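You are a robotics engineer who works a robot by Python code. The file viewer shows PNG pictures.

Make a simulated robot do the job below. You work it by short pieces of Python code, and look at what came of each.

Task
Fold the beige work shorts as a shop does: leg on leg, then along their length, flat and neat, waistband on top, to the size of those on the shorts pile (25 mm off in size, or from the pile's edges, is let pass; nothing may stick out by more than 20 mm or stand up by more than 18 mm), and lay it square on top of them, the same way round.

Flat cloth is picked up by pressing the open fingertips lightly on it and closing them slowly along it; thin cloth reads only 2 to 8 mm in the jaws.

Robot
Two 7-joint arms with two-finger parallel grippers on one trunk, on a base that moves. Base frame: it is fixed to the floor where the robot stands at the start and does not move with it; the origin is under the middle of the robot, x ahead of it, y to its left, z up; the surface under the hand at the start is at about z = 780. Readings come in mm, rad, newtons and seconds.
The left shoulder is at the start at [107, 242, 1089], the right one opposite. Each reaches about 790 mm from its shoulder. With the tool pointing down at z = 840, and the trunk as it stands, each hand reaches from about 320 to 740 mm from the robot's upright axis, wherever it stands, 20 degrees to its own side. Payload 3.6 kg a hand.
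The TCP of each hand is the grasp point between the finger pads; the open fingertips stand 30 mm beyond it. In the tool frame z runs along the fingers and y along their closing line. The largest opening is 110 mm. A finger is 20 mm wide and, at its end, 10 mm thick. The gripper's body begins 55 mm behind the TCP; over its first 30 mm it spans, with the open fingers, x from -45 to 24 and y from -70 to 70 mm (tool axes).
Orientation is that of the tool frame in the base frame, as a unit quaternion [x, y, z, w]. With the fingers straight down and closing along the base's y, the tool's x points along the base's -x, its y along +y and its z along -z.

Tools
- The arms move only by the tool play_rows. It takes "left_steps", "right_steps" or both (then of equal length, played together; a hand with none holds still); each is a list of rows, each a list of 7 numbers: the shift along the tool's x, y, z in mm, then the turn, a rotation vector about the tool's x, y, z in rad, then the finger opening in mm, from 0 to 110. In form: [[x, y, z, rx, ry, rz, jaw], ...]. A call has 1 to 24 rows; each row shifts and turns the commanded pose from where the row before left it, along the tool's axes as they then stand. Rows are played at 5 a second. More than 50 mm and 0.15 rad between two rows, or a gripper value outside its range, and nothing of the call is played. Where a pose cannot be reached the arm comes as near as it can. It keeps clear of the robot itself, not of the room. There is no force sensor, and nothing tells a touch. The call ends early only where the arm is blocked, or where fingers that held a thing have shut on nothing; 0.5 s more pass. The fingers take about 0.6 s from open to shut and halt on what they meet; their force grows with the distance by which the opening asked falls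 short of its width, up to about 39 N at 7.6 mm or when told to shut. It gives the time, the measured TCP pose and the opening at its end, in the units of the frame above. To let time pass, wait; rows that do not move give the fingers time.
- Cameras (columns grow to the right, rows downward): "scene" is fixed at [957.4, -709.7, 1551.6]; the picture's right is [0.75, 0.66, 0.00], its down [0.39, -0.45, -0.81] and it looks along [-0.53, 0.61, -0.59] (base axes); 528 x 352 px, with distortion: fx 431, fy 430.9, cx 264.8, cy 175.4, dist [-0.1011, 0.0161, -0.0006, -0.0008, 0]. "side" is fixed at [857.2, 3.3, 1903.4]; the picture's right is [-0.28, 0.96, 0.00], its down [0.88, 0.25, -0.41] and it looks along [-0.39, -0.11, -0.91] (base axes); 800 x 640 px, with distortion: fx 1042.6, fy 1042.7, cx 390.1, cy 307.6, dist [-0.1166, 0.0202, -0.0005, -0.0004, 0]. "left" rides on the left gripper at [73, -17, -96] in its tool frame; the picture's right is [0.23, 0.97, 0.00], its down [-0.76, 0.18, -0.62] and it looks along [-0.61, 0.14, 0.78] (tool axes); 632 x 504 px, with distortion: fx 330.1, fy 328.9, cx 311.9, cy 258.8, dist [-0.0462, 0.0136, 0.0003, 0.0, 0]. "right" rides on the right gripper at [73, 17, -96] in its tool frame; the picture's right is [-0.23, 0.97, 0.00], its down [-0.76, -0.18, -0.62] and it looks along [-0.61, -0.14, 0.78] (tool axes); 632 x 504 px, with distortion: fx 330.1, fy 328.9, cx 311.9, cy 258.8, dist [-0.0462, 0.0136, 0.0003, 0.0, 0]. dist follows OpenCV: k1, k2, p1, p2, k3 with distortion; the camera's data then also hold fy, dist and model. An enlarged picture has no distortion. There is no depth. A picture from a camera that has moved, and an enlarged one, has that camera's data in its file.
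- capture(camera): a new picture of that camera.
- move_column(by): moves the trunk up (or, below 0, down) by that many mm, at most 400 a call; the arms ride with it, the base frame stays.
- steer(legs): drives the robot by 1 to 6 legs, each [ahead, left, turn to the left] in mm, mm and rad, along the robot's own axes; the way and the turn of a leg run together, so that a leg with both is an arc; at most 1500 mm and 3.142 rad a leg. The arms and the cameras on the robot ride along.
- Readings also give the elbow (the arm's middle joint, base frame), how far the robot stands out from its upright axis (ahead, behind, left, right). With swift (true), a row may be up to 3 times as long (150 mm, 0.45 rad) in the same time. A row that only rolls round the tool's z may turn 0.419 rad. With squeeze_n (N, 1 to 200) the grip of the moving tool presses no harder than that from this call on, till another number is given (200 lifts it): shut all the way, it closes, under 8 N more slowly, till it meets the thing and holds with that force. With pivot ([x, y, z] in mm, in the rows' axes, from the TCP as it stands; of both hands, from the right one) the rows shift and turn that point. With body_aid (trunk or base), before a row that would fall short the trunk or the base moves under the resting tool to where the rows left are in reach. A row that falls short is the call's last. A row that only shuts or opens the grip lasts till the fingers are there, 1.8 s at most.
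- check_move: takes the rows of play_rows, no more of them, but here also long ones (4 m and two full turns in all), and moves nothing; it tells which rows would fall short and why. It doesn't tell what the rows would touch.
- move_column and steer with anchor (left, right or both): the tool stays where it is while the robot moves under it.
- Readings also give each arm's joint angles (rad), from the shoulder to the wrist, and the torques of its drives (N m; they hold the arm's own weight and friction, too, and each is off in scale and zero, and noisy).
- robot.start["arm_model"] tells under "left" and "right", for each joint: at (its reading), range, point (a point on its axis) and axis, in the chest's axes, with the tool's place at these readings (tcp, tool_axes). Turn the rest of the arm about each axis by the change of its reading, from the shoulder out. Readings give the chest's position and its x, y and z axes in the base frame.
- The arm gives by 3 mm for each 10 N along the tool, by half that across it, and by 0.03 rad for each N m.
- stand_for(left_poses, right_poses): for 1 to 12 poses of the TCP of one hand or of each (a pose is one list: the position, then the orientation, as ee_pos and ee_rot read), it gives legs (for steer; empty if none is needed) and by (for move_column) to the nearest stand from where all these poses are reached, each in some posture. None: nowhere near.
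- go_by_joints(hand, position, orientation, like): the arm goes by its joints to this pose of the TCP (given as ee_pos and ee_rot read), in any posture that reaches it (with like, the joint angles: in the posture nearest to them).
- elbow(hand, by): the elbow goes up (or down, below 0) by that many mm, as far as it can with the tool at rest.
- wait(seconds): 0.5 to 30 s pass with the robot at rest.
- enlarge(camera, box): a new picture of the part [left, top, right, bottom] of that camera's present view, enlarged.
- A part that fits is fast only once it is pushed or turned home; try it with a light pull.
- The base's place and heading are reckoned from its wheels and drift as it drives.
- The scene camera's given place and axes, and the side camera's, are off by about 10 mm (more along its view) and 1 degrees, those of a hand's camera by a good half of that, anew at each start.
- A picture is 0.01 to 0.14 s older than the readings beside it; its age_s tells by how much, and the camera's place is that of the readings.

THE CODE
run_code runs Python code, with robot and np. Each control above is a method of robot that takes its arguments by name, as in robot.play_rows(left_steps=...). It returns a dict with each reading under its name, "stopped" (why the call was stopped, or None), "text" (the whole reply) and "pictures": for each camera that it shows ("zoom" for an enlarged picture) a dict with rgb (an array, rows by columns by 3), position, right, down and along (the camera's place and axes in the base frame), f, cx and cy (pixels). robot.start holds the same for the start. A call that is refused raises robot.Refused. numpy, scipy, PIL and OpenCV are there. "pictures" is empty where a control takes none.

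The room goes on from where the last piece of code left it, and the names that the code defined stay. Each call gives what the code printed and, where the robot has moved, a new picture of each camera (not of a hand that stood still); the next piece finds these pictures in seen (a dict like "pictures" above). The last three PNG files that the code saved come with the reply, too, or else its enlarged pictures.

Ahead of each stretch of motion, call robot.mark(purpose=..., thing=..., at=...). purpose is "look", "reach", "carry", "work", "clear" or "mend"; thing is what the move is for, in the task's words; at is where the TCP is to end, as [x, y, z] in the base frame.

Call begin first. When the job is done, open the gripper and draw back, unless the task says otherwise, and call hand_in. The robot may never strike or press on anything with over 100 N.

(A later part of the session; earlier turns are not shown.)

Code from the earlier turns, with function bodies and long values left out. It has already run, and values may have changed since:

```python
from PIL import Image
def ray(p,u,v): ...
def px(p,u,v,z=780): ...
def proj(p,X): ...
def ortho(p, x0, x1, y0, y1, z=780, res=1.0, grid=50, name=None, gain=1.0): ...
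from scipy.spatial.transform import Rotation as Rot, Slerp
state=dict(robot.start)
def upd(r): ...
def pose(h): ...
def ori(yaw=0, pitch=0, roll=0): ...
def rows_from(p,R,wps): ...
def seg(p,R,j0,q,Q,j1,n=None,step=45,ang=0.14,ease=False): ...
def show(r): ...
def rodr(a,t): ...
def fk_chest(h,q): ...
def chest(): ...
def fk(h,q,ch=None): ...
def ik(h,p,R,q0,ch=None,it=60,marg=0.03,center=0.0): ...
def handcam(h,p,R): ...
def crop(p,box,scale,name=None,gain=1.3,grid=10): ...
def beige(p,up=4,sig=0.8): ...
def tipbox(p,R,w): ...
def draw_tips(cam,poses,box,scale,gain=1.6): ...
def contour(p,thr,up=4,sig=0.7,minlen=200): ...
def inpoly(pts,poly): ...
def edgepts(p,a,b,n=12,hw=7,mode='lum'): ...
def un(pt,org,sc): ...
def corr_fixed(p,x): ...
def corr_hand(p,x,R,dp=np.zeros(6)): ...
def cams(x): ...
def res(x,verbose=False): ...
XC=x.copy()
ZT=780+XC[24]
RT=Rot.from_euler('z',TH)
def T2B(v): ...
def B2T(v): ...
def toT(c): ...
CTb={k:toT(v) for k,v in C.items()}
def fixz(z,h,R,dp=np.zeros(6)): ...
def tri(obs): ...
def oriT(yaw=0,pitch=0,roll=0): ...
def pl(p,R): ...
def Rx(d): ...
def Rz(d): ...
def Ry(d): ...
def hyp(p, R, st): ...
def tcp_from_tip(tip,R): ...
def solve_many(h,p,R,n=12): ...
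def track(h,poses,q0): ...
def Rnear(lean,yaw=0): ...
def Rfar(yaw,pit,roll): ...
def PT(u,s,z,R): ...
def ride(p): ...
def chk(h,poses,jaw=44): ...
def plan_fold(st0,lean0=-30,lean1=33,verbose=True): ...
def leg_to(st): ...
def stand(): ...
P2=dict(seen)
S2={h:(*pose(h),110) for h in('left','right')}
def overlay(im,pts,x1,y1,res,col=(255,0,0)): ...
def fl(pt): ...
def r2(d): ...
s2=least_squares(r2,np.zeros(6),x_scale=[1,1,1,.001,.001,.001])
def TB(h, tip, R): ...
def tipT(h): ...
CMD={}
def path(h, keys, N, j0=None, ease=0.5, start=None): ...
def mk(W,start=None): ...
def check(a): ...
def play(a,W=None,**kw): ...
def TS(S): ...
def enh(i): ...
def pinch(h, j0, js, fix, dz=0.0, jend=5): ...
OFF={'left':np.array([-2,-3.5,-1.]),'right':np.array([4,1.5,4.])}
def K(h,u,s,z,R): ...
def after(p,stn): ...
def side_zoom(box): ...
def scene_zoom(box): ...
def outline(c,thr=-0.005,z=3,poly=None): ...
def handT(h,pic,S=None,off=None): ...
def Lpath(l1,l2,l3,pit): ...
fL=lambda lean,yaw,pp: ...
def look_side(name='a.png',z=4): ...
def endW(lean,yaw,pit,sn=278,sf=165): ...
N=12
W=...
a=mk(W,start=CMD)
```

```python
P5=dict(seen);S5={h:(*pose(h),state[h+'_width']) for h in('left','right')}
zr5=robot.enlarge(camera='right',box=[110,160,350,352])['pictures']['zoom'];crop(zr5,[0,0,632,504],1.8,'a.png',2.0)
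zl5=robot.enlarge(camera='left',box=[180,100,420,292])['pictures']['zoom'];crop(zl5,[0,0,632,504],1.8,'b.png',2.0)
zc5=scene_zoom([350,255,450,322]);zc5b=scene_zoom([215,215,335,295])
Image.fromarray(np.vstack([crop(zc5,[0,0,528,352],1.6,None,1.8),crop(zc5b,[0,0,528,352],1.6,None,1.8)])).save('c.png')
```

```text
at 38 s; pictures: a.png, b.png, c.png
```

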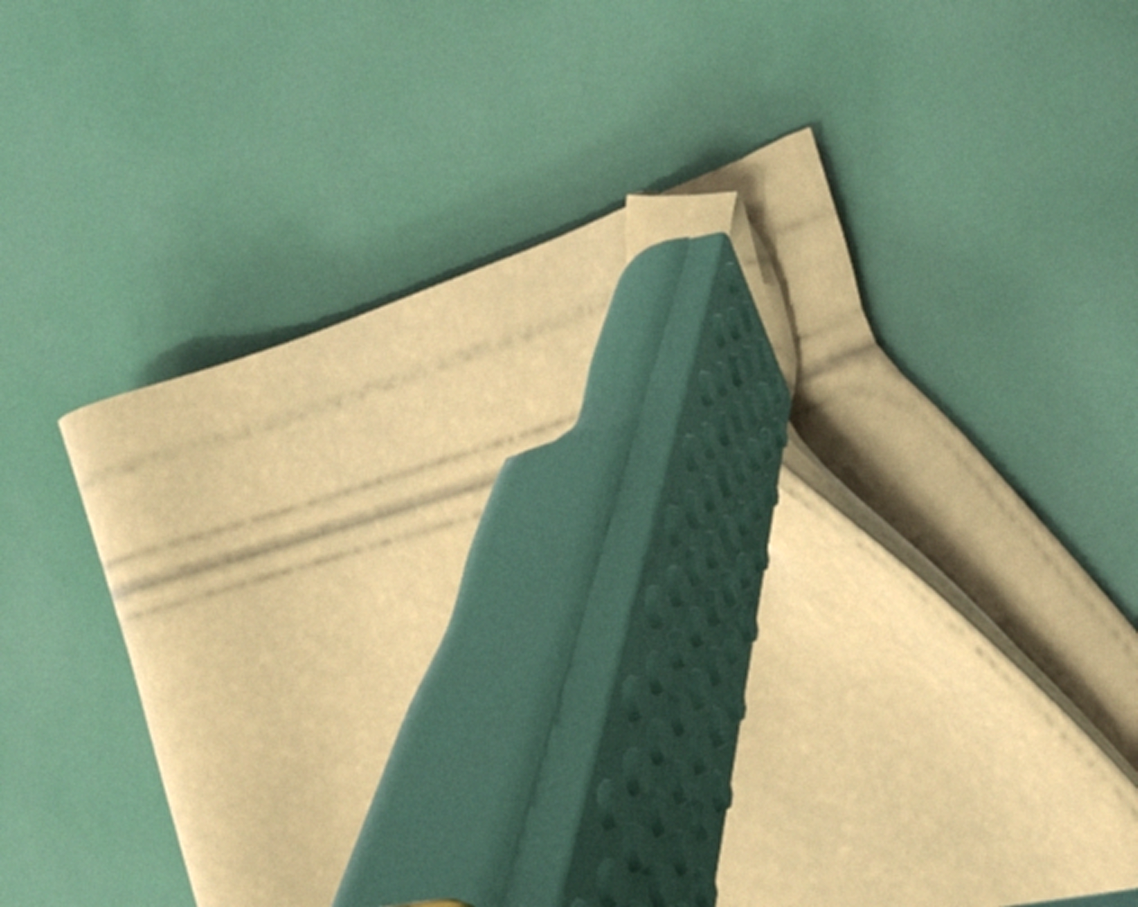

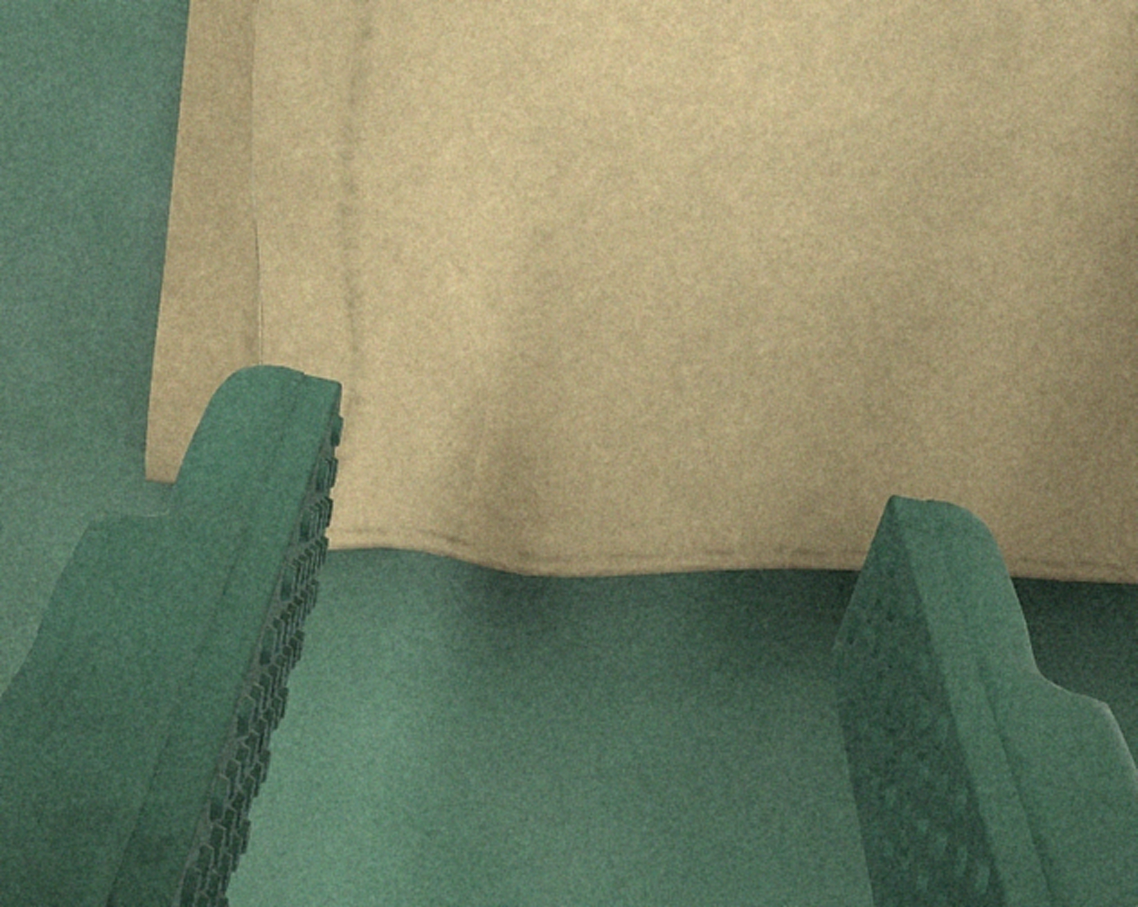

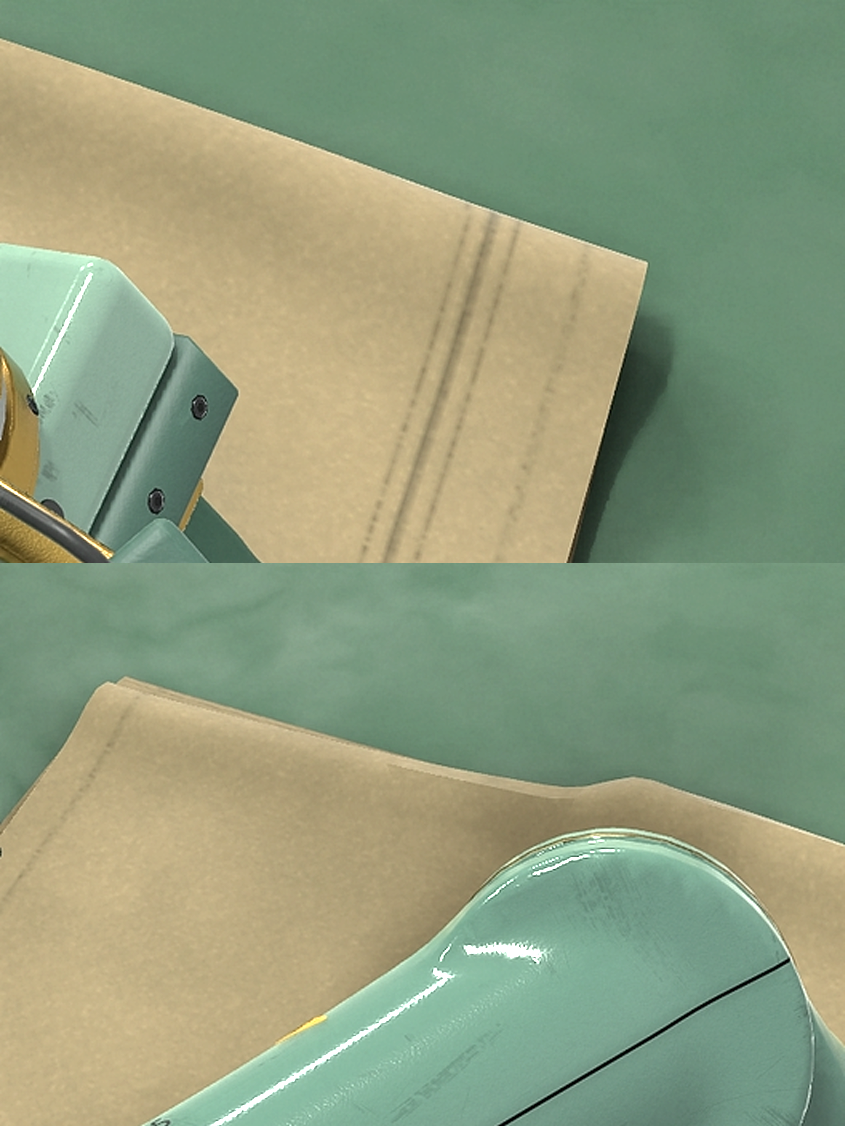

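```python
zr5T=handT('right',zr5,S5['right'])
def up(pt,sc,org=(0,0)): return ((pt[0]-org[0]+.5)/sc-.5,(pt[1]-org[1]+.5)/sc-.5)
print('cams',zr5T['position'],zc5['position'])
for n,a_,b_ in[('top corner',(60,420),(647,263)),('seam',(113,592),(491,211))]:
    X,e=tri([(zr5T,up(a_,1.8)),(zc5,up(b_,1.6))]);print(n,(X-[0,0,ZT]).round(1),e)
    for h in(10,15,20,25,30): print('  ',h,px(zr5T,*up(a_,1.8),ZT+h).round(),px(zc5,*up(b_,1.6),ZT+h).round())
for pt in[(0,40),(300,143)]:
    print([px(zc5,*up(pt,1.6),ZT+h).round()[:2].tolist() for h in(10,15,20,25)])
for pt in[(640,777),(844,845),(560,788),(105,683),(125,677)]:
    print(pt,[px(zc5b,*up(pt,1.6,(0,563)),ZT+h).round()[:2].tolist() for h in(5,10,15,20,25)])
for pt in[(627,195),(737,192),(810,128)]:
    print(pt,[px(zr5T,*up(pt,1.8),ZT+h).round()[:2].tolist() for h in(5,10,15,20,25,30,35)])
```

```text
cams [ 727.297 -568.611 1020.314] [ 750.58  -922.643 1548.316]
top corner [ 795.8 -244.6   22. ] [np.float64(0.3), np.float64(0.4)]
   10 [ 800. -226.  792.] [ 797. -234.  792.]
   15 [ 798. -234.  797.] [ 796. -238.  797.]
   20 [ 796. -241.  802.] [ 796. -243.  802.]
   25 [ 795. -249.  807.] [ 796. -247.  807.]
   30 [ 793. -256.  812.] [ 795. -252.  812.]
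seam [ 755.4 -245.2   20.8] [np.float64(0.4), np.float64(0.2)]
   10 [ 757. -229.  792.] [ 755. -235.  792.]
   15 [ 756. -237.  797.] [ 755. -240.  797.]
   20 [ 756. -244.  802.] [ 755. -244.  802.]
   25 [ 755. -252.  807.] [ 755. -249.  807.]
   30 [ 754. -259.  812.] [ 755. -254.  812.]
[[616.0, -238.0], [617.0, -243.0], [618.0, -247.0], [618.0, -252.0]]
[[703.0, -236.0], [703.0, -240.0], [703.0, -245.0], [704.0, -249.0]]
(640, 777) [[506.0, -237.0], [508.0, -241.0], [509.0, -246.0], [511.0, -250.0], [513.0, -255.0]]
(844, 845) [[579.0, -234.0], [581.0, -238.0], [582.0, -243.0], [583.0, -248.0], [584.0, -252.0]]
(560, 788) [[484.0, -254.0], [486.0, -258.0], [487.0, -263.0], [489.0, -267.0], [491.0, -272.0]]
(105, 683) [[319.0, -282.0], [322.0, -286.0], [324.0, -291.0], [327.0, -295.0], [330.0, -299.0]]
(125, 677) [[324.0, -276.0], [326.0, -281.0], [329.0, -285.0], [332.0, -289.0], [335.0, -293.0]]
(627, 195) [[797.0, -398.0], [796.0, -401.0], [794.0, -405.0], [793.0, -409.0], [791.0, -412.0], [790.0, -416.0], [788.0, -420.0]]
(737, 192) [[790.0, -421.0], [789.0, -425.0], [787.0, -428.0], [786.0, -431.0], [785.0, -434.0], [783.0, -437.0], [782.0, -440.0]]
(810, 128) [[796.0, -439.0], [794.0, -442.0], [793.0, -445.0], [791.0, -448.0], [790.0, -450.0], [788.0, -453.0], [787.0, -456.0]]
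at 38 s; pictures: none, as the robot has not moved
```

```python
print('room corner',tri([(CTb['right1'],(341,315)),(fixz(P2['right'],'right',S2['right'][1],XC[45:51]+s2.x),(239.5,320))]))
def RL2(pit,yaw=0): return Rz(yaw)*Ry(-pit)*ori(-90)
def RR2(pit,yaw=0): return Rz(yaw)*Ry(-pit)*ori(90)
def PW(u,w,z,R): return tcp_from_tip([u,w,ZT+z],R),R
def seq(st2,verbose=True):
    s1=tuple(stand());out={}
    for h,Rf,w in(('left',RL2,-285),('right',RR2,-497)):
        w2=w-555
        A_=[PW(523,w,60,Rf(0)),PW(523,w,6,Rf(0)),PW(523,w,150,Rf(0)),PW(540,w-40,305,Rf(25))]
        B_=[PW(700,w2,305,Rf(50)),PW(815,w2,296,Rf(62)),PW(805,w2,253,Rf(60)),PW(660,w2,148,Rf(55)),PW(520,w2,45,Rf(50)),PW(470,w2,110,Rf(40))]
        L=[hyp(p,R,s1) for p,R in A_]+[hyp(p,R,st2) for p,R in B_]
        if h=='right': L=[((pose(h)[0]+L[0][0])/2+[0,0,20],Slerp([0,1],Rot.concatenate([pose(h)[1],L[0][1]]))(0.5))]+L
        out[h]=L
        bx,by,bh=state['robot x, y, heading']
        for (p,R),o in zip(L,track(h,L,state[h+'_joint angles'])):
            e=Rz(st2[2]).apply(Rot.from_euler('z',-bh).apply(o[3]-[bx,by,0]))+[st2[0],st2[1],0]
            if verbose: print(h,*o[:3],'elbow if at pile',e.round())
    return out
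L=seq((8,-800,-5))
```

```text
room corner (array([  952.986, -1375.829,   814.625]), [np.float64(2.6), np.float64(2.9)])
left [ 1.75  0.6  -1.57  1.7   2.11 -1.87 -0.03] 0.0 0.0 elbow if at pile [ 416. -439. 1073.]
left [ 1.63  0.59 -1.57  1.66  1.96 -1.79 -0.08] 0.0 0.0 elbow if at pile [ 414. -442. 1038.]
left [ 1.96  0.6  -1.57  1.68  2.37 -2.01  0.04] 0.0 0.0 elbow if at pile [ 415. -440. 1129.]
left [ 2.25  0.57 -1.47  1.8   2.26 -1.97  0.18] 0.0 0.0 elbow if at pile [ 394. -447. 1209.]
left [ 2.09  0.16 -1.5   1.36  1.53 -1.79  0.27] 0.0 0.0 elbow if at pile [ 433. -573. 1176.]
left [ 1.95  0.01 -1.48  0.89  1.07 -1.35 -0.07] 0.0 0.0 elbow if at pile [ 437. -621. 1135.]
left [ 1.88  0.04 -1.49  0.98  1.04 -1.38 -0.  ] 0.0 0.0 elbow if at pile [ 442. -610. 1113.]
left [ 1.69  0.22 -1.52  1.69  1.1  -1.9   0.57] 0.0 0.0 elbow if at pile [ 442. -553. 1050.]
left [ 1.51  0.19 -1.71  2.02  1.22 -2.3   1.12] 0.0 0.0 elbow if at pile [ 429. -562.  992.]
left [ 1.8   0.15 -1.66  2.15  1.75 -2.33  1.31] 0.0 0.0 elbow if at pile [ 445. -576. 1082.]
right [ 1.98  0.35 -1.78  1.56 -2.27  1.62  1.81] 0.0 0.0 elbow if at pile [  383. -1156.  1132.]
right [ 1.85  0.37 -1.7   1.69 -2.09  1.74  2.5 ] 0.0 0.0 elbow if at pile [  385. -1160.  1096.]
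right [ 1.74  0.35 -1.73  1.66 -2.16  1.66  2.53] 0.0 0.0 elbow if at pile [  385. -1156.  1063.]
right [ 2.03  0.37 -1.65  1.67 -1.98  1.89  2.41] 0.0 0.0 elbow if at pile [  378. -1159.  1151.]
right [ 2.41  0.49 -1.61  1.85 -2.09  1.98  2.41] 0.0 0.0 elbow if at pile [  322. -1190.  1249.]
right [ 2.17  0.68 -1.63  1.59 -2.35  1.36  2.12] 0.0 0.0 elbow if at pile [  321. -1244.  1177.]
right [ 2.01  0.46 -1.61  1.14 -2.42  0.97  2.16] 0.0 0.0 elbow if at pile [  367. -1187.  1144.]
right [ 1.96  0.5  -1.64  1.22 -2.47  0.97  2.24] 0.0 0.0 elbow if at pile [  366. -1198.  1129.]
right [ 1.98  0.81 -1.88  1.93 -2.83  1.17  2.68] 0.1 0.1 elbow if at pile [  307. -1276.  1118.]
right [ 2.21  0.86 -2.33  2.27 -2.83  1.14  2.97] 28.7 28.7 elbow if at pile [  282. -1290.  1155.]
right [ 2.21  1.   -2.13  2.48 -2.74  1.42  2.76] 9.4 13.0 elbow if at pile [  251. -1314.  1148.]
at 38 s; pictures: none, as the robot has not moved
```

```python
def RR2(pit,yaw=0): return Rz(yaw)*Ry(-pit)*ori(-90)
for st2 in[(8,-800,-5),(0,-790,0),(0,-760,-10)]:
    print(st2);L=seq(st2,verbose=False)
    for h in L:
        tr=track(h,L[h],state[h+'_joint angles'])
        bx,by,bh=state['robot x, y, heading']
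        for o in tr[-5:]:
            e=Rz(st2[2]).apply(Rot.from_euler('z',-bh).apply(o[3]-[bx,by,0]))+[st2[0],st2[1],0]
            print(' ',h,*o[:3],e.round())
    print(chk('right',L['right']))
```

```text
(8, -800, -5)
  left [ 1.95  0.01 -1.48  0.89  1.07 -1.35 -0.07] 0.0 0.0 [ 437. -621. 1135.]
  left [ 1.88  0.04 -1.49  0.98  1.04 -1.38 -0.  ] 0.0 0.0 [ 442. -610. 1113.]
  left [ 1.69  0.22 -1.52  1.69  1.1  -1.9   0.57] 0.0 0.0 [ 442. -553. 1050.]
  left [ 1.51  0.19 -1.71  2.02  1.22 -2.3   1.12] 0.0 0.0 [ 429. -562.  992.]
  left [ 1.8   0.15 -1.66  2.15  1.75 -2.33  1.31] 0.0 0.0 [ 445. -576. 1082.]
  right [ 2.07  0.46 -1.73  1.14 -2.35  0.91 -0.92] 0.0 0.0 [  366. -1186.  1158.]
  right [ 2.03  0.49 -1.77  1.22 -2.4   0.9  -0.83] 0.0 0.0 [  363. -1196.  1145.]
  right [ 1.98  0.81 -1.89  1.93 -2.83  1.16 -0.45] 0.0 0.0 [  307. -1276.  1119.]
  right [ 2.15  0.97 -2.24  2.29 -2.83  1.26 -0.31] 46.1 56.2 [  262. -1309.  1137.]
  right [ 2.45  0.88 -2.4   2.48 -2.7   1.25 -0.17] 9.5 12.7 [  257. -1293.  1197.]
right hand would fall short: row 10, 11 (row 10: joint 5 at its end (1 is at the shoulder); short by 138.0 mm and 0.07 rad; the last pose is in reach with the trunk moved by 50.0 mm; with body_aid the robot looks for a place from which the rows are in reach)
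(0, -790, 0)
  left [ 1.97 -0.34 -1.46  0.35  1.08 -1.09 -0.37] 0.2 0.2 [ 384. -680. 1137.]
  left [ 1.9  -0.24 -1.48  0.59  1.03 -1.18 -0.21] 0.0 0.0 [ 399. -649. 1116.]
  left [ 1.68  0.06 -1.51  1.51  1.04 -1.79  0.45] 0.0 0.0 [ 413. -558. 1049.]
  left [ 1.47  0.07 -1.66  1.88  1.12 -2.2   0.94] 0.0 0.0 [ 396. -554.  979.]
  left [ 1.71  0.04 -1.58  2.02  1.67 -2.35  1.17] 0.0 0.0 [ 414. -564. 1054.]
  right [ 2.07  0.62 -1.71  1.23 -2.39  0.94 -0.93] 0.0 0.0 [  368. -1190.  1154.]
  right [ 2.03  0.66 -1.75  1.3  -2.44  0.93 -0.85] 0.0 0.0 [  365. -1199.  1140.]
  right [ 2.04  0.96 -1.95  1.99 -2.83  1.14 -0.45] 0.1 0.1 [  304. -1273.  1122.]
  right [ 2.15  1.22 -2.24  2.33 -2.83  1.2  -0.43] 49.4 49.4 [  233. -1317.  1115.]
  right [ 2.39  1.14 -2.33  2.48 -2.69  1.33 -0.41] 19.8 19.8 [  243. -1306.  1154.]
right hand would fall short: row 10, 11 (row 10: joint 5 at its end (1 is at the shoulder); short by 148.0 mm and 0.07 rad; the last pose is in reach with the trunk moved by 50.0 mm; with body_aid the robot looks for a place from which the rows are in reach)
(0, -760, -10)
  left [ 1.96  0.02 -1.5   0.84  1.07 -1.37 -0.04] 0.0 0.0 [ 444. -616. 1137.]
  left [ 1.89  0.06 -1.5   0.94  1.04 -1.41  0.04] 0.0 0.0 [ 449. -604. 1115.]
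  left [ 1.7   0.23 -1.53  1.64  1.13 -1.94  0.62] 0.0 0.0 [ 455. -552. 1053.]
  left [ 1.55  0.17 -1.73  1.95  1.29 -2.32  1.2 ] 0.0 0.0 [ 443. -567. 1002.]
  left [ 1.84  0.13 -1.68  2.08  1.78 -2.31  1.35] 0.0 0.0 [ 454. -581. 1093.]
  right [ 2.02  0.31 -1.66  0.88 -2.17  0.81 -1.15] 0.0 0.0 [  345. -1135.  1148.]
  right [ 1.98  0.36 -1.71  0.98 -2.22  0.8  -1.04] 0.0 0.0 [  342. -1149.  1135.]
  right [ 1.94  0.74 -1.84  1.79 -2.73  1.02 -0.54] 0.0 0.0 [  273. -1246.  1113.]
  right [ 1.96  1.05 -2.04  2.19 -2.83  1.13 -0.49] 52.9 52.9 [  192. -1301.  1101.]
  right [ 2.36  0.95 -2.31  2.41 -2.66  1.18 -0.34] 0.1 19.9 [  199. -1284.  1176.]
right hand would fall short: row 10, 11 (row 10: joint 5 at its end (1 is at the shoulder); short by 107.0 mm and 0.035 rad; another posture of the arm reaches the last pose; with body_aid the robot looks for a place from which the rows are in reach)
at 38 s; pictures: scene, side
```

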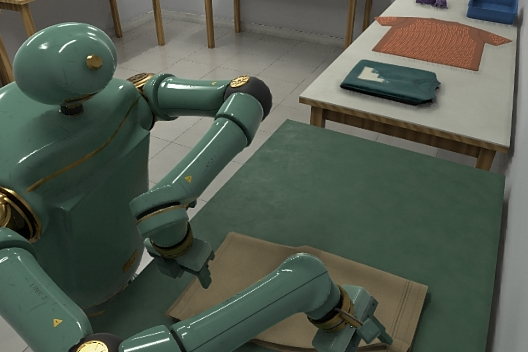

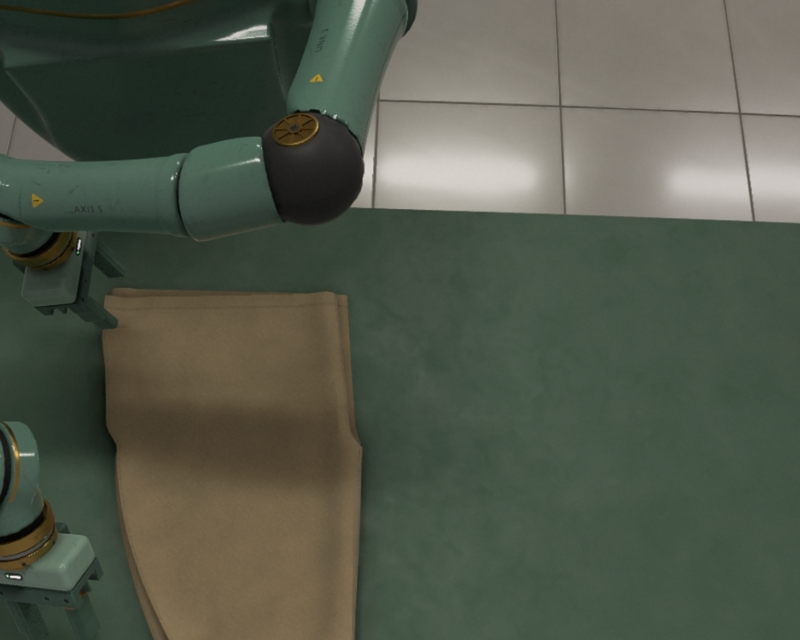

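```python
st2=(5,-780,-8)
p,R=hyp(*PW(520,-1052,45,RR2(50)),st2)
for q,e in solve_many('right',p,R,14): print(q.round(2),e.round())
for pit in(25,30,35,40,45):
    Ls=[hyp(*PW(u,-1052,z,RR2(pp)),st2) for u,z,pp in[(805,253,55),(660,148,(55+pit)/2),(520,45,pit),(490,90,pit-5)]]
    print(pit,[(o[0].tolist(),o[2]) for o in track('right',Ls,[2.03,0.49,-1.77,1.22,-2.4,0.9,-0.83])][2:])
```

```text
[ 0.62  0.74 -0.65  2.29  0.75 -1.63  2.86] [ 507. -818.  874.]
[-0.96  2.39  0.65  2.29  0.58 -1.2  -2.36] [ 621. -772. 1153.]
[ 0.34 -0.37  0.13  2.29  0.5  -1.81  1.71] [ 341. -555.  801.]
[ 0.36  0.2  -0.19  2.29  0.68 -1.79  2.31] [ 409. -705.  788.]
[ 0.69  0.8  -0.73  2.29  0.75 -1.6   2.93] [ 519. -826.  889.]
25 [([1.94, 0.86, -1.93, 2.07, -2.42, 1.31, -0.71], np.float64(0.0)), ([2.04, 0.9, -1.87, 2.14, -2.27, 1.47, -0.84], np.float64(0.0))]
30 [([1.92, 0.89, -1.94, 2.13, -2.56, 1.29, -0.62], np.float64(0.0)), ([2.03, 0.93, -1.88, 2.21, -2.38, 1.44, -0.75], np.float64(0.0))]
35 [([1.89, 0.91, -1.95, 2.18, -2.71, 1.29, -0.54], np.float64(0.0)), ([2.0, 0.96, -1.88, 2.27, -2.51, 1.43, -0.68], np.float64(0.0))]
40 [([2.19, 0.78, -2.37, 2.23, -2.83, 1.09, -0.12], np.float64(0.2)), ([2.21, 0.92, -2.16, 2.33, -2.59, 1.26, -0.44], np.float64(0.1))]
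45 [([2.08, 0.94, -2.19, 2.23, -2.83, 1.2, -0.34], np.float64(32.4)), ([2.27, 0.9, -2.28, 2.38, -2.75, 1.22, -0.27], np.float64(3.8))]
at 38 s; pictures: none, as the robot has not moved
```

```python
def RR2(pit,yaw=0): return Rz(yaw)*Ry(-pit)*ori(90)
kL=TB('left',[523,-286,62],RL2(0));kR=TB('right',[523,-496,62],RR2(0))
N=16
midR=Slerp([0,1],Rot.concatenate([CMD['right'][1],kR[1]]))(0.5)
W={'left':path('left',[(0.45,*TB('left',[445,-385,112],fL(6,0,0)),56),(1,*kL,60)],N,start=CMD['left']),
   'right':path('right',[(0.5,*TB('right',[640,-520,108],RT.inv()*midR),56),(1,*kR,60)],N,start=CMD['right'])}
a=mk(W,start=CMD)
print(track('right',[(p,R) for p,R,_ in W['right']][3::4],state['right_joint angles'])[-1])
if check(a):
    robot.mark(purpose='reach',thing='beige work shorts (cross-fold line)',at=[float(v) for v in kL[0]])
    r=play(a,W)
    zs=look_side()
```

```text
left 16 max step 24.3 0.023
right 16 max step 17.5 0.121
(array([ 1.87,  0.36, -1.71,  1.67, -2.06,  1.74,  2.48]), np.float64(0.0), np.float64(0.0), array([ 639., -637., 1103.]))
every row is in reach
stopped None t 42.0 chest [218.7, -461.0, 1094.6]
left tip [ 522.  -286.7   63.2] width 59.0 q [1.731, 0.597, -1.536, 1.712, 2.11, -1.908, 0.012] tau [21.08, 0.78, 4.81, 1.64, -0.09, 0.04, 0.0]
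   off from aim [-1.1 -0.8  1.2] [ 0.003 -0.002  0.   ]
right tip [ 522.7 -496.7   62.8] width 60.1 q [1.606, 0.349, -1.367, 1.67, -2.492, 2.133, 2.264] tau [16.92, -0.98, 6.47, 0.16, 0.09, -0.08, -0.08]
   off from aim [-0.2 -0.5  0.8] [-0.004  0.001  0.   ]
at 42 s; pictures: scene, right, left, side, a.png
```

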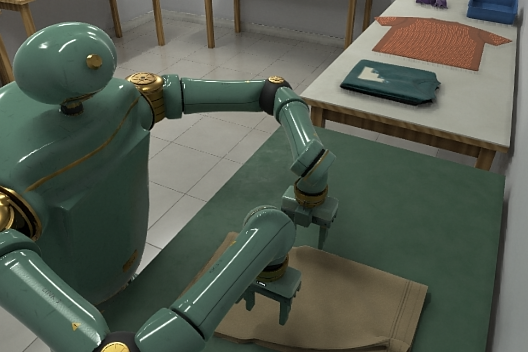

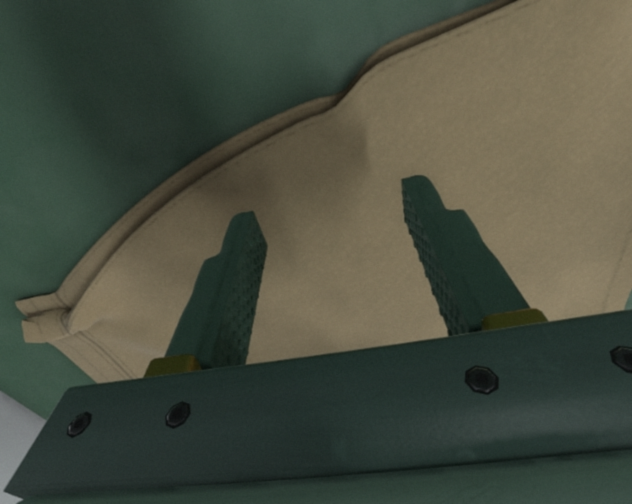

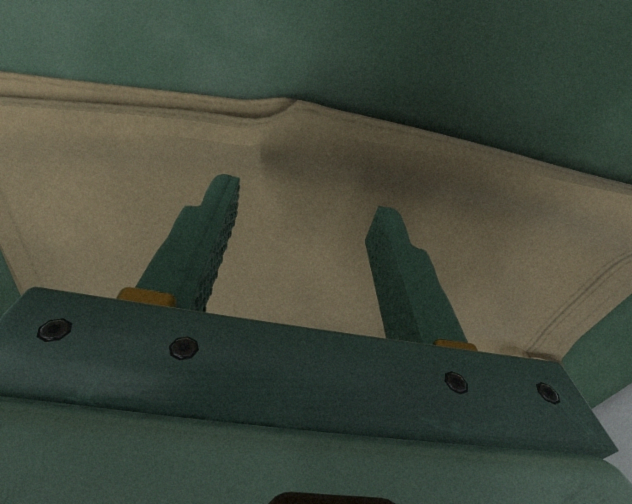

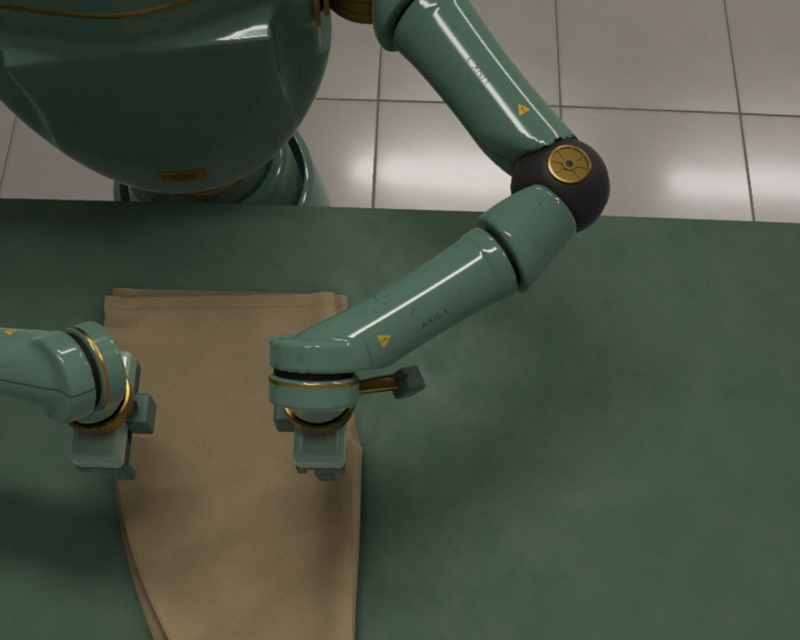

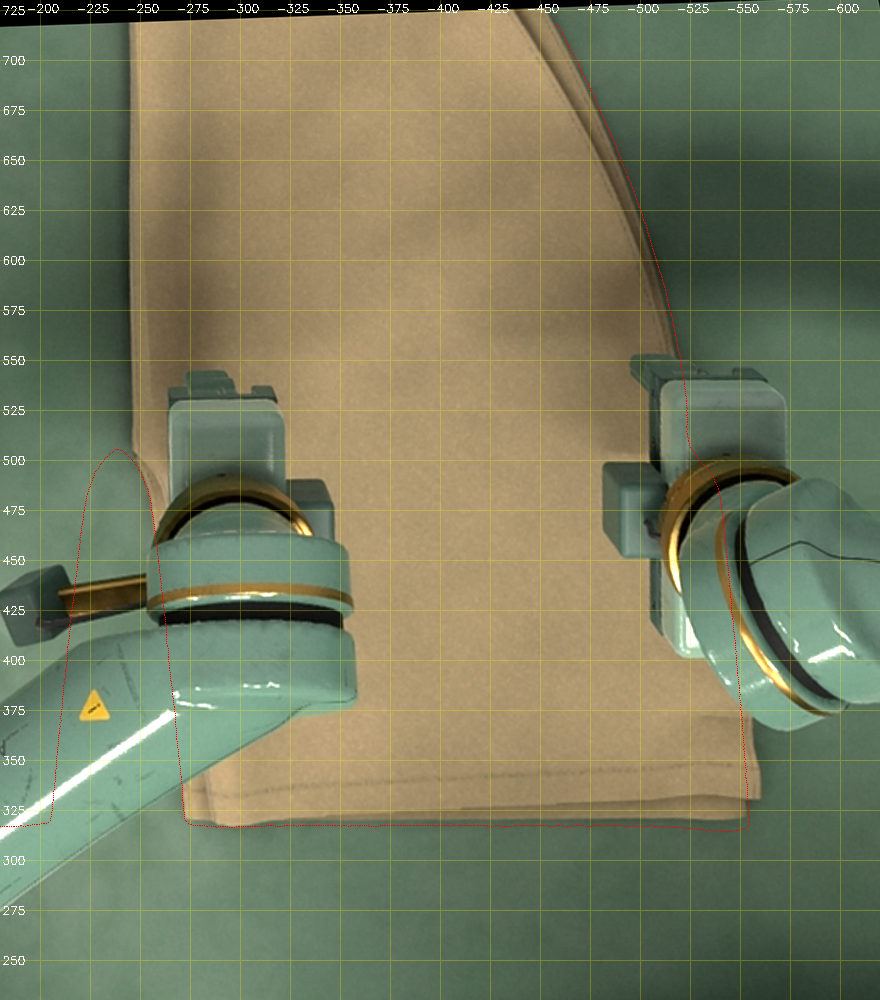

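```python
P6=dict(seen);S6={h:(*pose(h),state[h+'_width']) for h in('left','right')}
O5=outline(toT(corr_fixed(P5['side'],XC[0:6])))
l6=handT('left',P6['left']);r6=handT('right',P6['right'])
i1=overlay(ortho(l6,400,680,-380,-220,z=ZT+4,res=0.35,gain=1.9,grid=20),O5,680,-220,0.35)
i2=overlay(ortho(r6,400,680,-580,-420,z=ZT+4,res=0.35,gain=1.9,grid=20),O5,680,-420,0.35)
Image.fromarray(np.hstack([i1,i2])).save('a.png')
zr6=robot.enlarge(camera='right',box=[0,270,120,366])['pictures']['zoom'];crop(zr6,[0,0,632,504],1.5,'b.png',2.0)
zc6=scene_zoom([350,293,438,352]);crop(zc6,[0,0,528,352],2,'c.png',1.8);
```

```text
at 42 s; pictures: a.png, b.png, c.png
```

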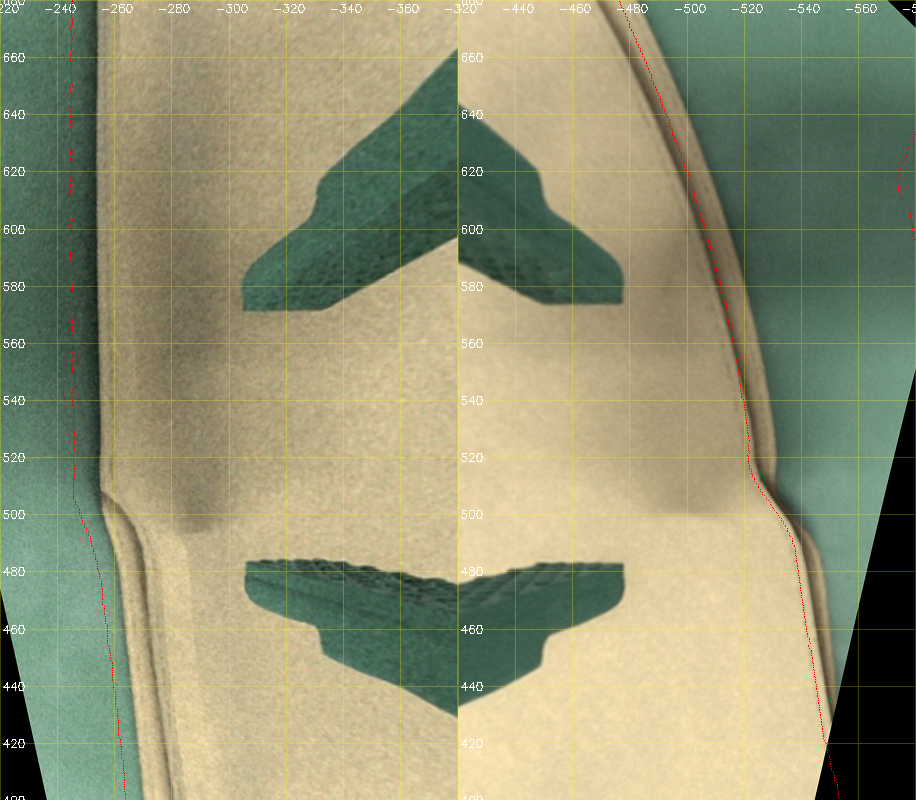

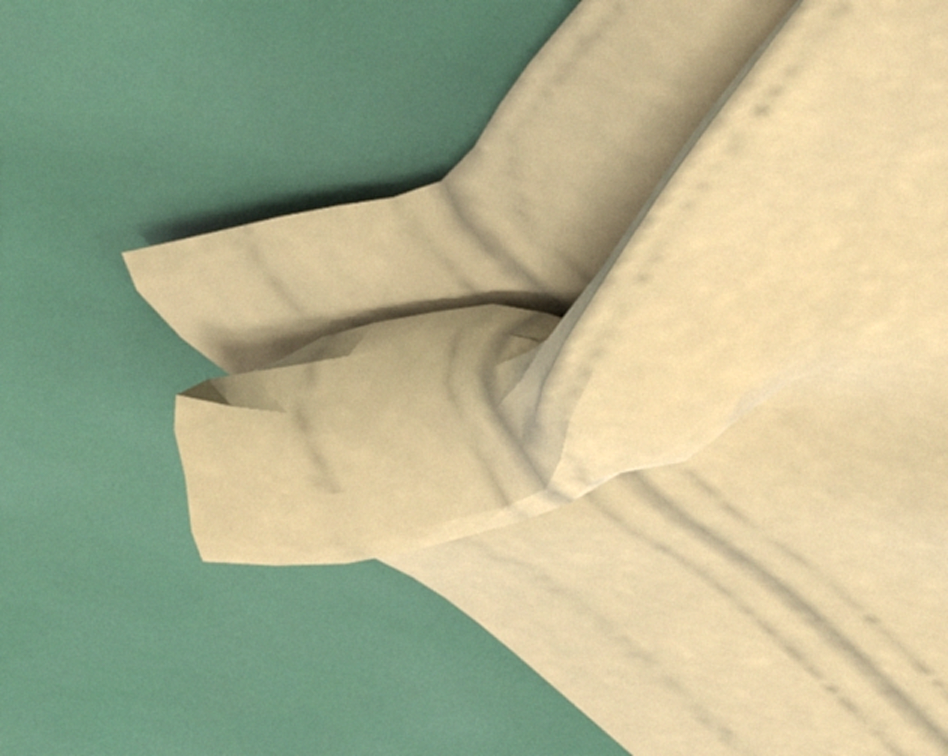

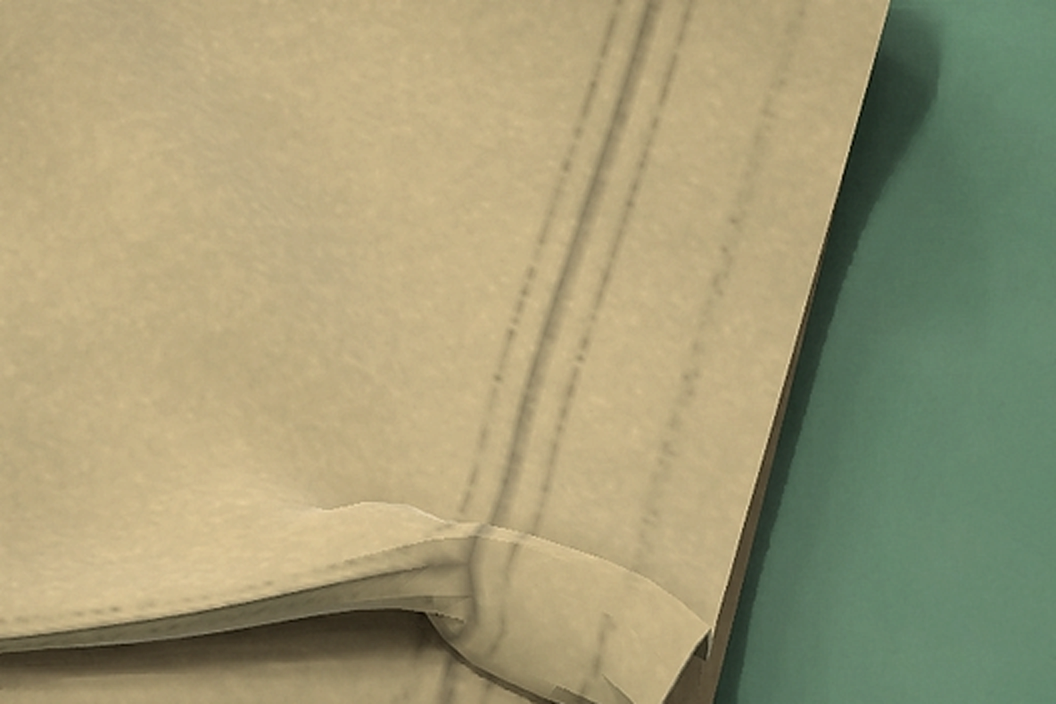

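```python
zr6T=handT('right',zr6,S6['right'],off=OFF['right']+[0,-7,0])
for n,obs in[('peak',[(zr5T,up((627,195),1.8)),(zc6,up((711,626),2))]),('peak',[(zr6T,up((203,560),1.5)),(zc6,up((711,626),2))]),('peak',[(zr6T,up((203,560),1.5)),(zr5T,up((627,195),1.8))]),
             ('corner',[(zr6T,up((176,396),1.5)),(zr5T,up((737,192),1.8))]),('lower corner',[(zr6T,up((122,253),1.5)),(zr5T,up((810,128),1.8))]),
             ('seam top',[(zr6T,up((563,497),1.5)),(zc6,up((480,530),2))]),('seam low',[(zr6T,up((495,305),1.5)),(zc6,up((445,640),2))])]:
    X,e=tri(obs);print(n,(X-[0,0,ZT]).round(1),e)
```

```text
peak [ 794.1 -403.8   16.2] [np.float64(5.7), np.float64(5.6)]
peak [ 793.7 -405.6   20.8] [np.float64(4.1), np.float64(2.0)]
peak [ 792.8 -407.7   20.5] [np.float64(7.2), np.float64(3.7)]
corner [ 788.1 -424.3   12.2] [np.float64(9.1), np.float64(4.6)]
lower corner [ 797.5 -434.3   -1.2] [np.float64(9.1), np.float64(4.5)]
seam top [ 754.9 -402.    16. ] [np.float64(1.6), np.float64(0.7)]
seam low [ 754.8 -420.3    6.5] [np.float64(10.5), np.float64(5.0)]
at 42 s; pictures: none, as the robot has not moved
```

```python
OFF={'left':np.array([-1,-9,-1.]),'right':np.array([2,-5.5,1.5])}
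kL=TB('left',[523,-284,0.5],RL2(0));kR=TB('right',[523,-497,0.5],RR2(0))
N=7
W={'left':path('left',[(1,*kL,60)],N,ease=0.7,start=CMD['left']),'right':path('right',[(1,*kR,60)],N,ease=0.7,start=CMD['right'])}
a=mk(W,start=CMD)
if check(a):
    robot.mark(purpose='reach',thing='beige work shorts (cross-fold line)',at=[float(v) for v in kL[0]])
    r=play(a,W)
```

```text
left 7 max step 12.2 0.0
right 7 max step 12.8 0.0
every row is in reach
stopped None t 43.9 chest [217.7, -461.4, 1094.9]
left tip [ 521.8 -284.7    3.9] width 59.0 q [1.599, 0.572, -1.543, 1.665, 1.944, -1.81, -0.051] tau [18.14, -0.18, 3.39, 1.86, 0.08, 0.08, -0.02]
   off from aim [-1.4 -0.8  3.4] [ 0.004 -0.005  0.   ]
right tip [ 522.4 -497.1    5.1] width 60.1 q [1.508, 0.377, -1.431, 1.667, -2.506, 1.977, 2.327] tau [12.21, 0.06, 3.44, 0.92, 0.26, 0.14, -0.07]
   off from aim [-0.7 -0.2  4.6] [ 0.003 -0.002  0.002]
at 44 s; pictures: scene, right, left, side
```

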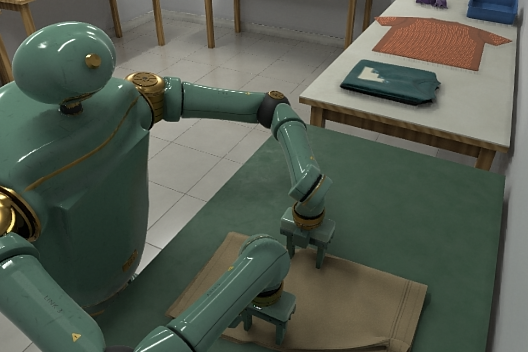

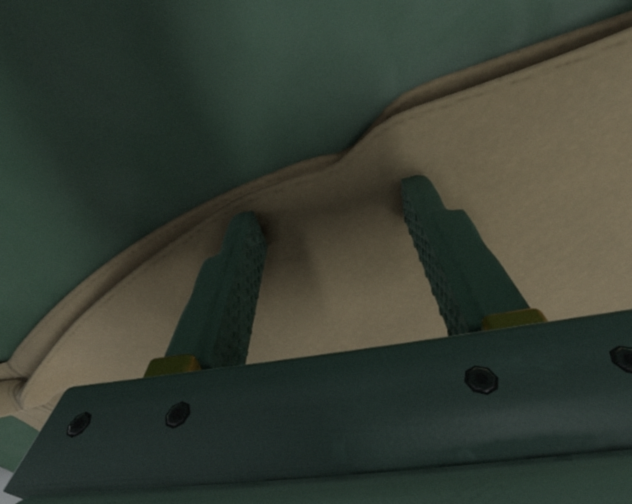

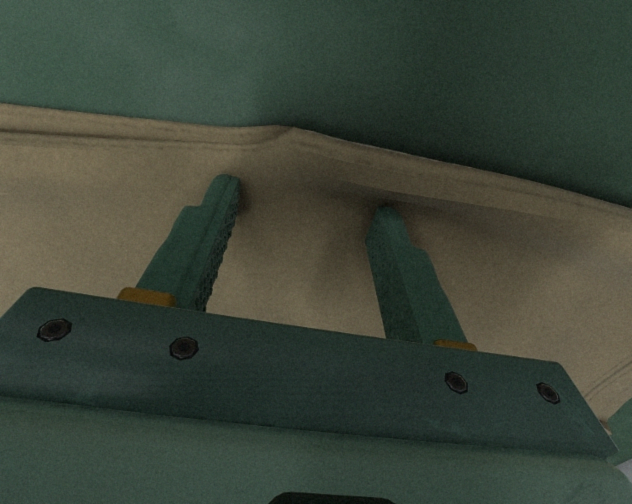

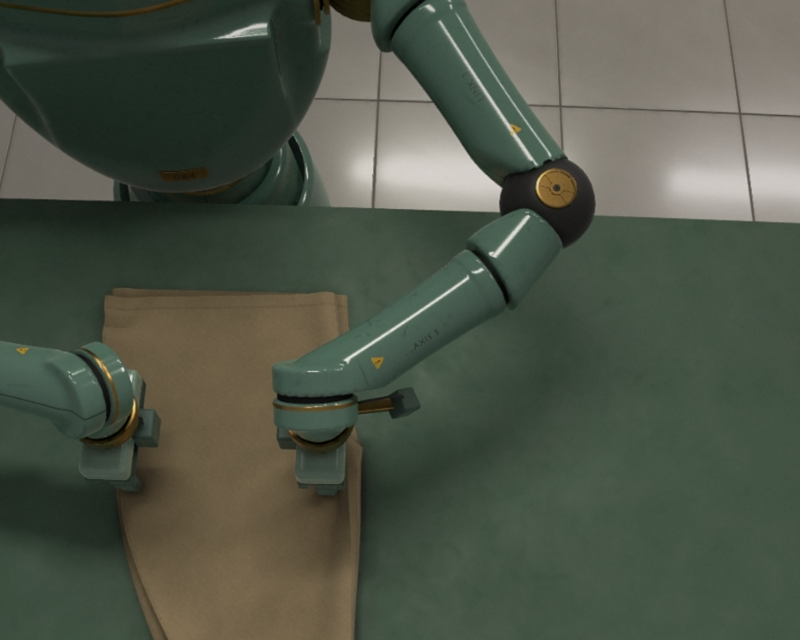

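```python
js=[56,52,48,44,40]
W={'left':pinch('left',60,js,0,dz=-1.0),'right':pinch('right',60,js,0)}
a=mk(W,start=CMD)
robot.mark(purpose='work',thing='beige work shorts (pinch the cross-fold line)',at=[float(v) for v in W['left'][-1][0]])
r=play(a,W)
def look_side2(name='a.png',z=4,O=None):
    zs=side_zoom([0,200,550,640])
    im=ortho(zs,230,730,-620,-180,z=ZT+z,res=0.5,gain=1.7,grid=25)
    Image.fromarray(overlay(im,O5 if O is None else O,730,-180,0.5)).save(name);return zs
zs=look_side2()
```

```text
left 5 max step 1.0 0.0
right 5 max step 0.0 0.0
stopped None t 45.8 chest [217.5, -461.5, 1094.7]
left tip [ 521.9 -285.6    3.5] width 39.6 q [1.597, 0.572, -1.539, 1.667, 1.943, -1.806, -0.051] tau [15.78, 0.3, 2.84, 1.62, 0.04, 0.19, -0.07]
   off from aim [-1.2 -1.5  4. ] [-0.002 -0.006  0.   ]
right tip [ 522.3 -497.6    5.2] width 40.0 q [1.508, 0.379, -1.431, 1.667, -2.503, 1.977, 2.323] tau [12.53, 0.02, 3.55, -0.43, -0.2, -0.03, -0.08]
   off from aim [-0.7 -0.7  4.7] [ 0.004 -0.001  0.003]
at 46 s; pictures: scene, right, left, side, a.png
```

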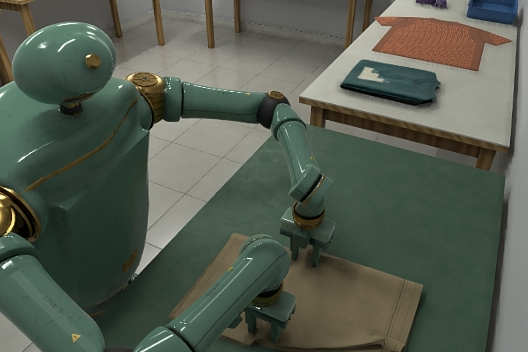

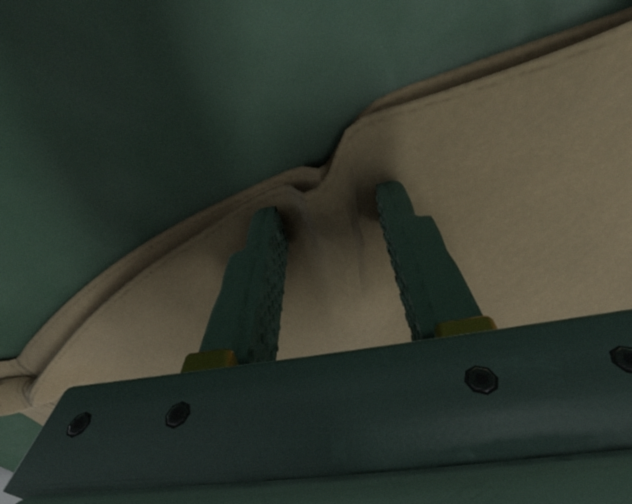

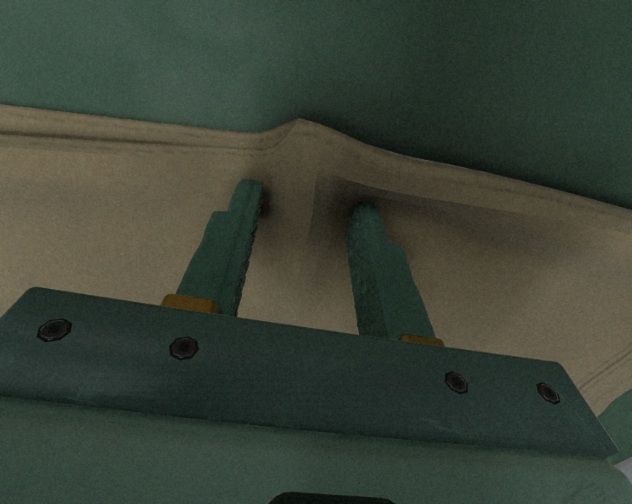

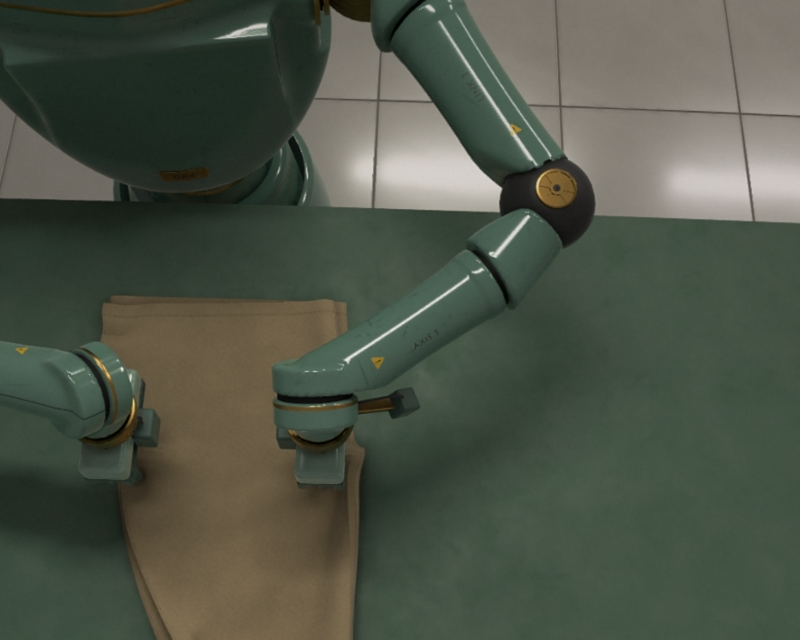

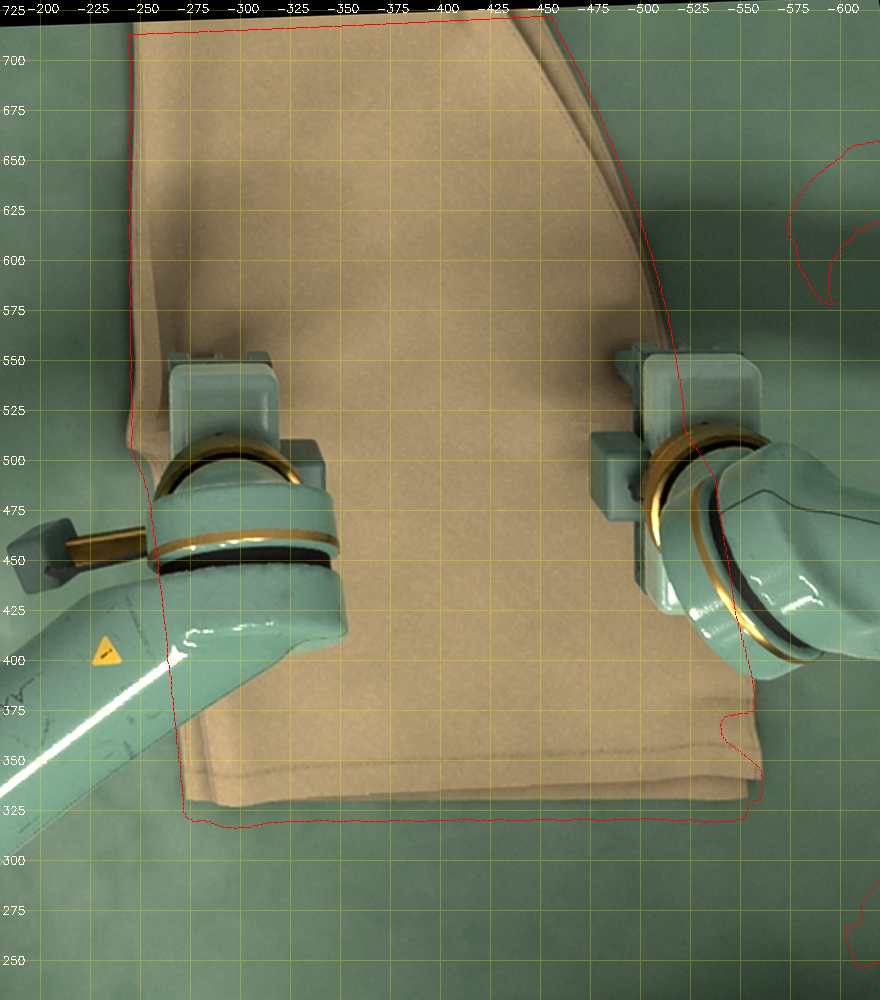

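```python
js=[36,32,28,24,20,16,12,6,0,0,0]
W={'left':pinch('left',40,js,0),'right':pinch('right',40,js,0)}
a=mk(W,start=CMD)
r=play(a,W)
zl=robot.enlarge(camera='left',box=[190,70,430,262])['pictures']['zoom'];zr=robot.enlarge(camera='right',box=[210,80,450,272])['pictures']['zoom']
Image.fromarray(np.hstack([crop(zl,[0,0,632,504],1,None,2),crop(zr,[0,0,632,504],1,None,2)])).save('b.png')
zs=look_side2()
```

```text
left 11 max step 0.0 0.0
right 11 max step 0.0 0.0
stopped None t 49.5 chest [217.6, -461.6, 1094.7]
left tip [ 521.5 -285.6    3.6] width 10.3 q [1.599, 0.572, -1.543, 1.669, 1.943, -1.81, -0.044] tau [16.09, 1.52, 2.74, 1.76, 0.05, -0.14, -0.1]
   off from aim [-1.7 -1.6  4.1] [ 0.002 -0.007  0.002]
right tip [ 521.3 -497.7    4.9] width 11.3 q [1.506, 0.38, -1.429, 1.674, -2.506, 1.976, 2.328] tau [12.7, 0.66, 3.49, 0.09, -0.41, -0.21, -0.03]
   off from aim [-1.8 -0.8  4.4] [ 0.006 -0.002  0.002]
at 50 s; pictures: scene, right, left, side, b.png, a.png
```

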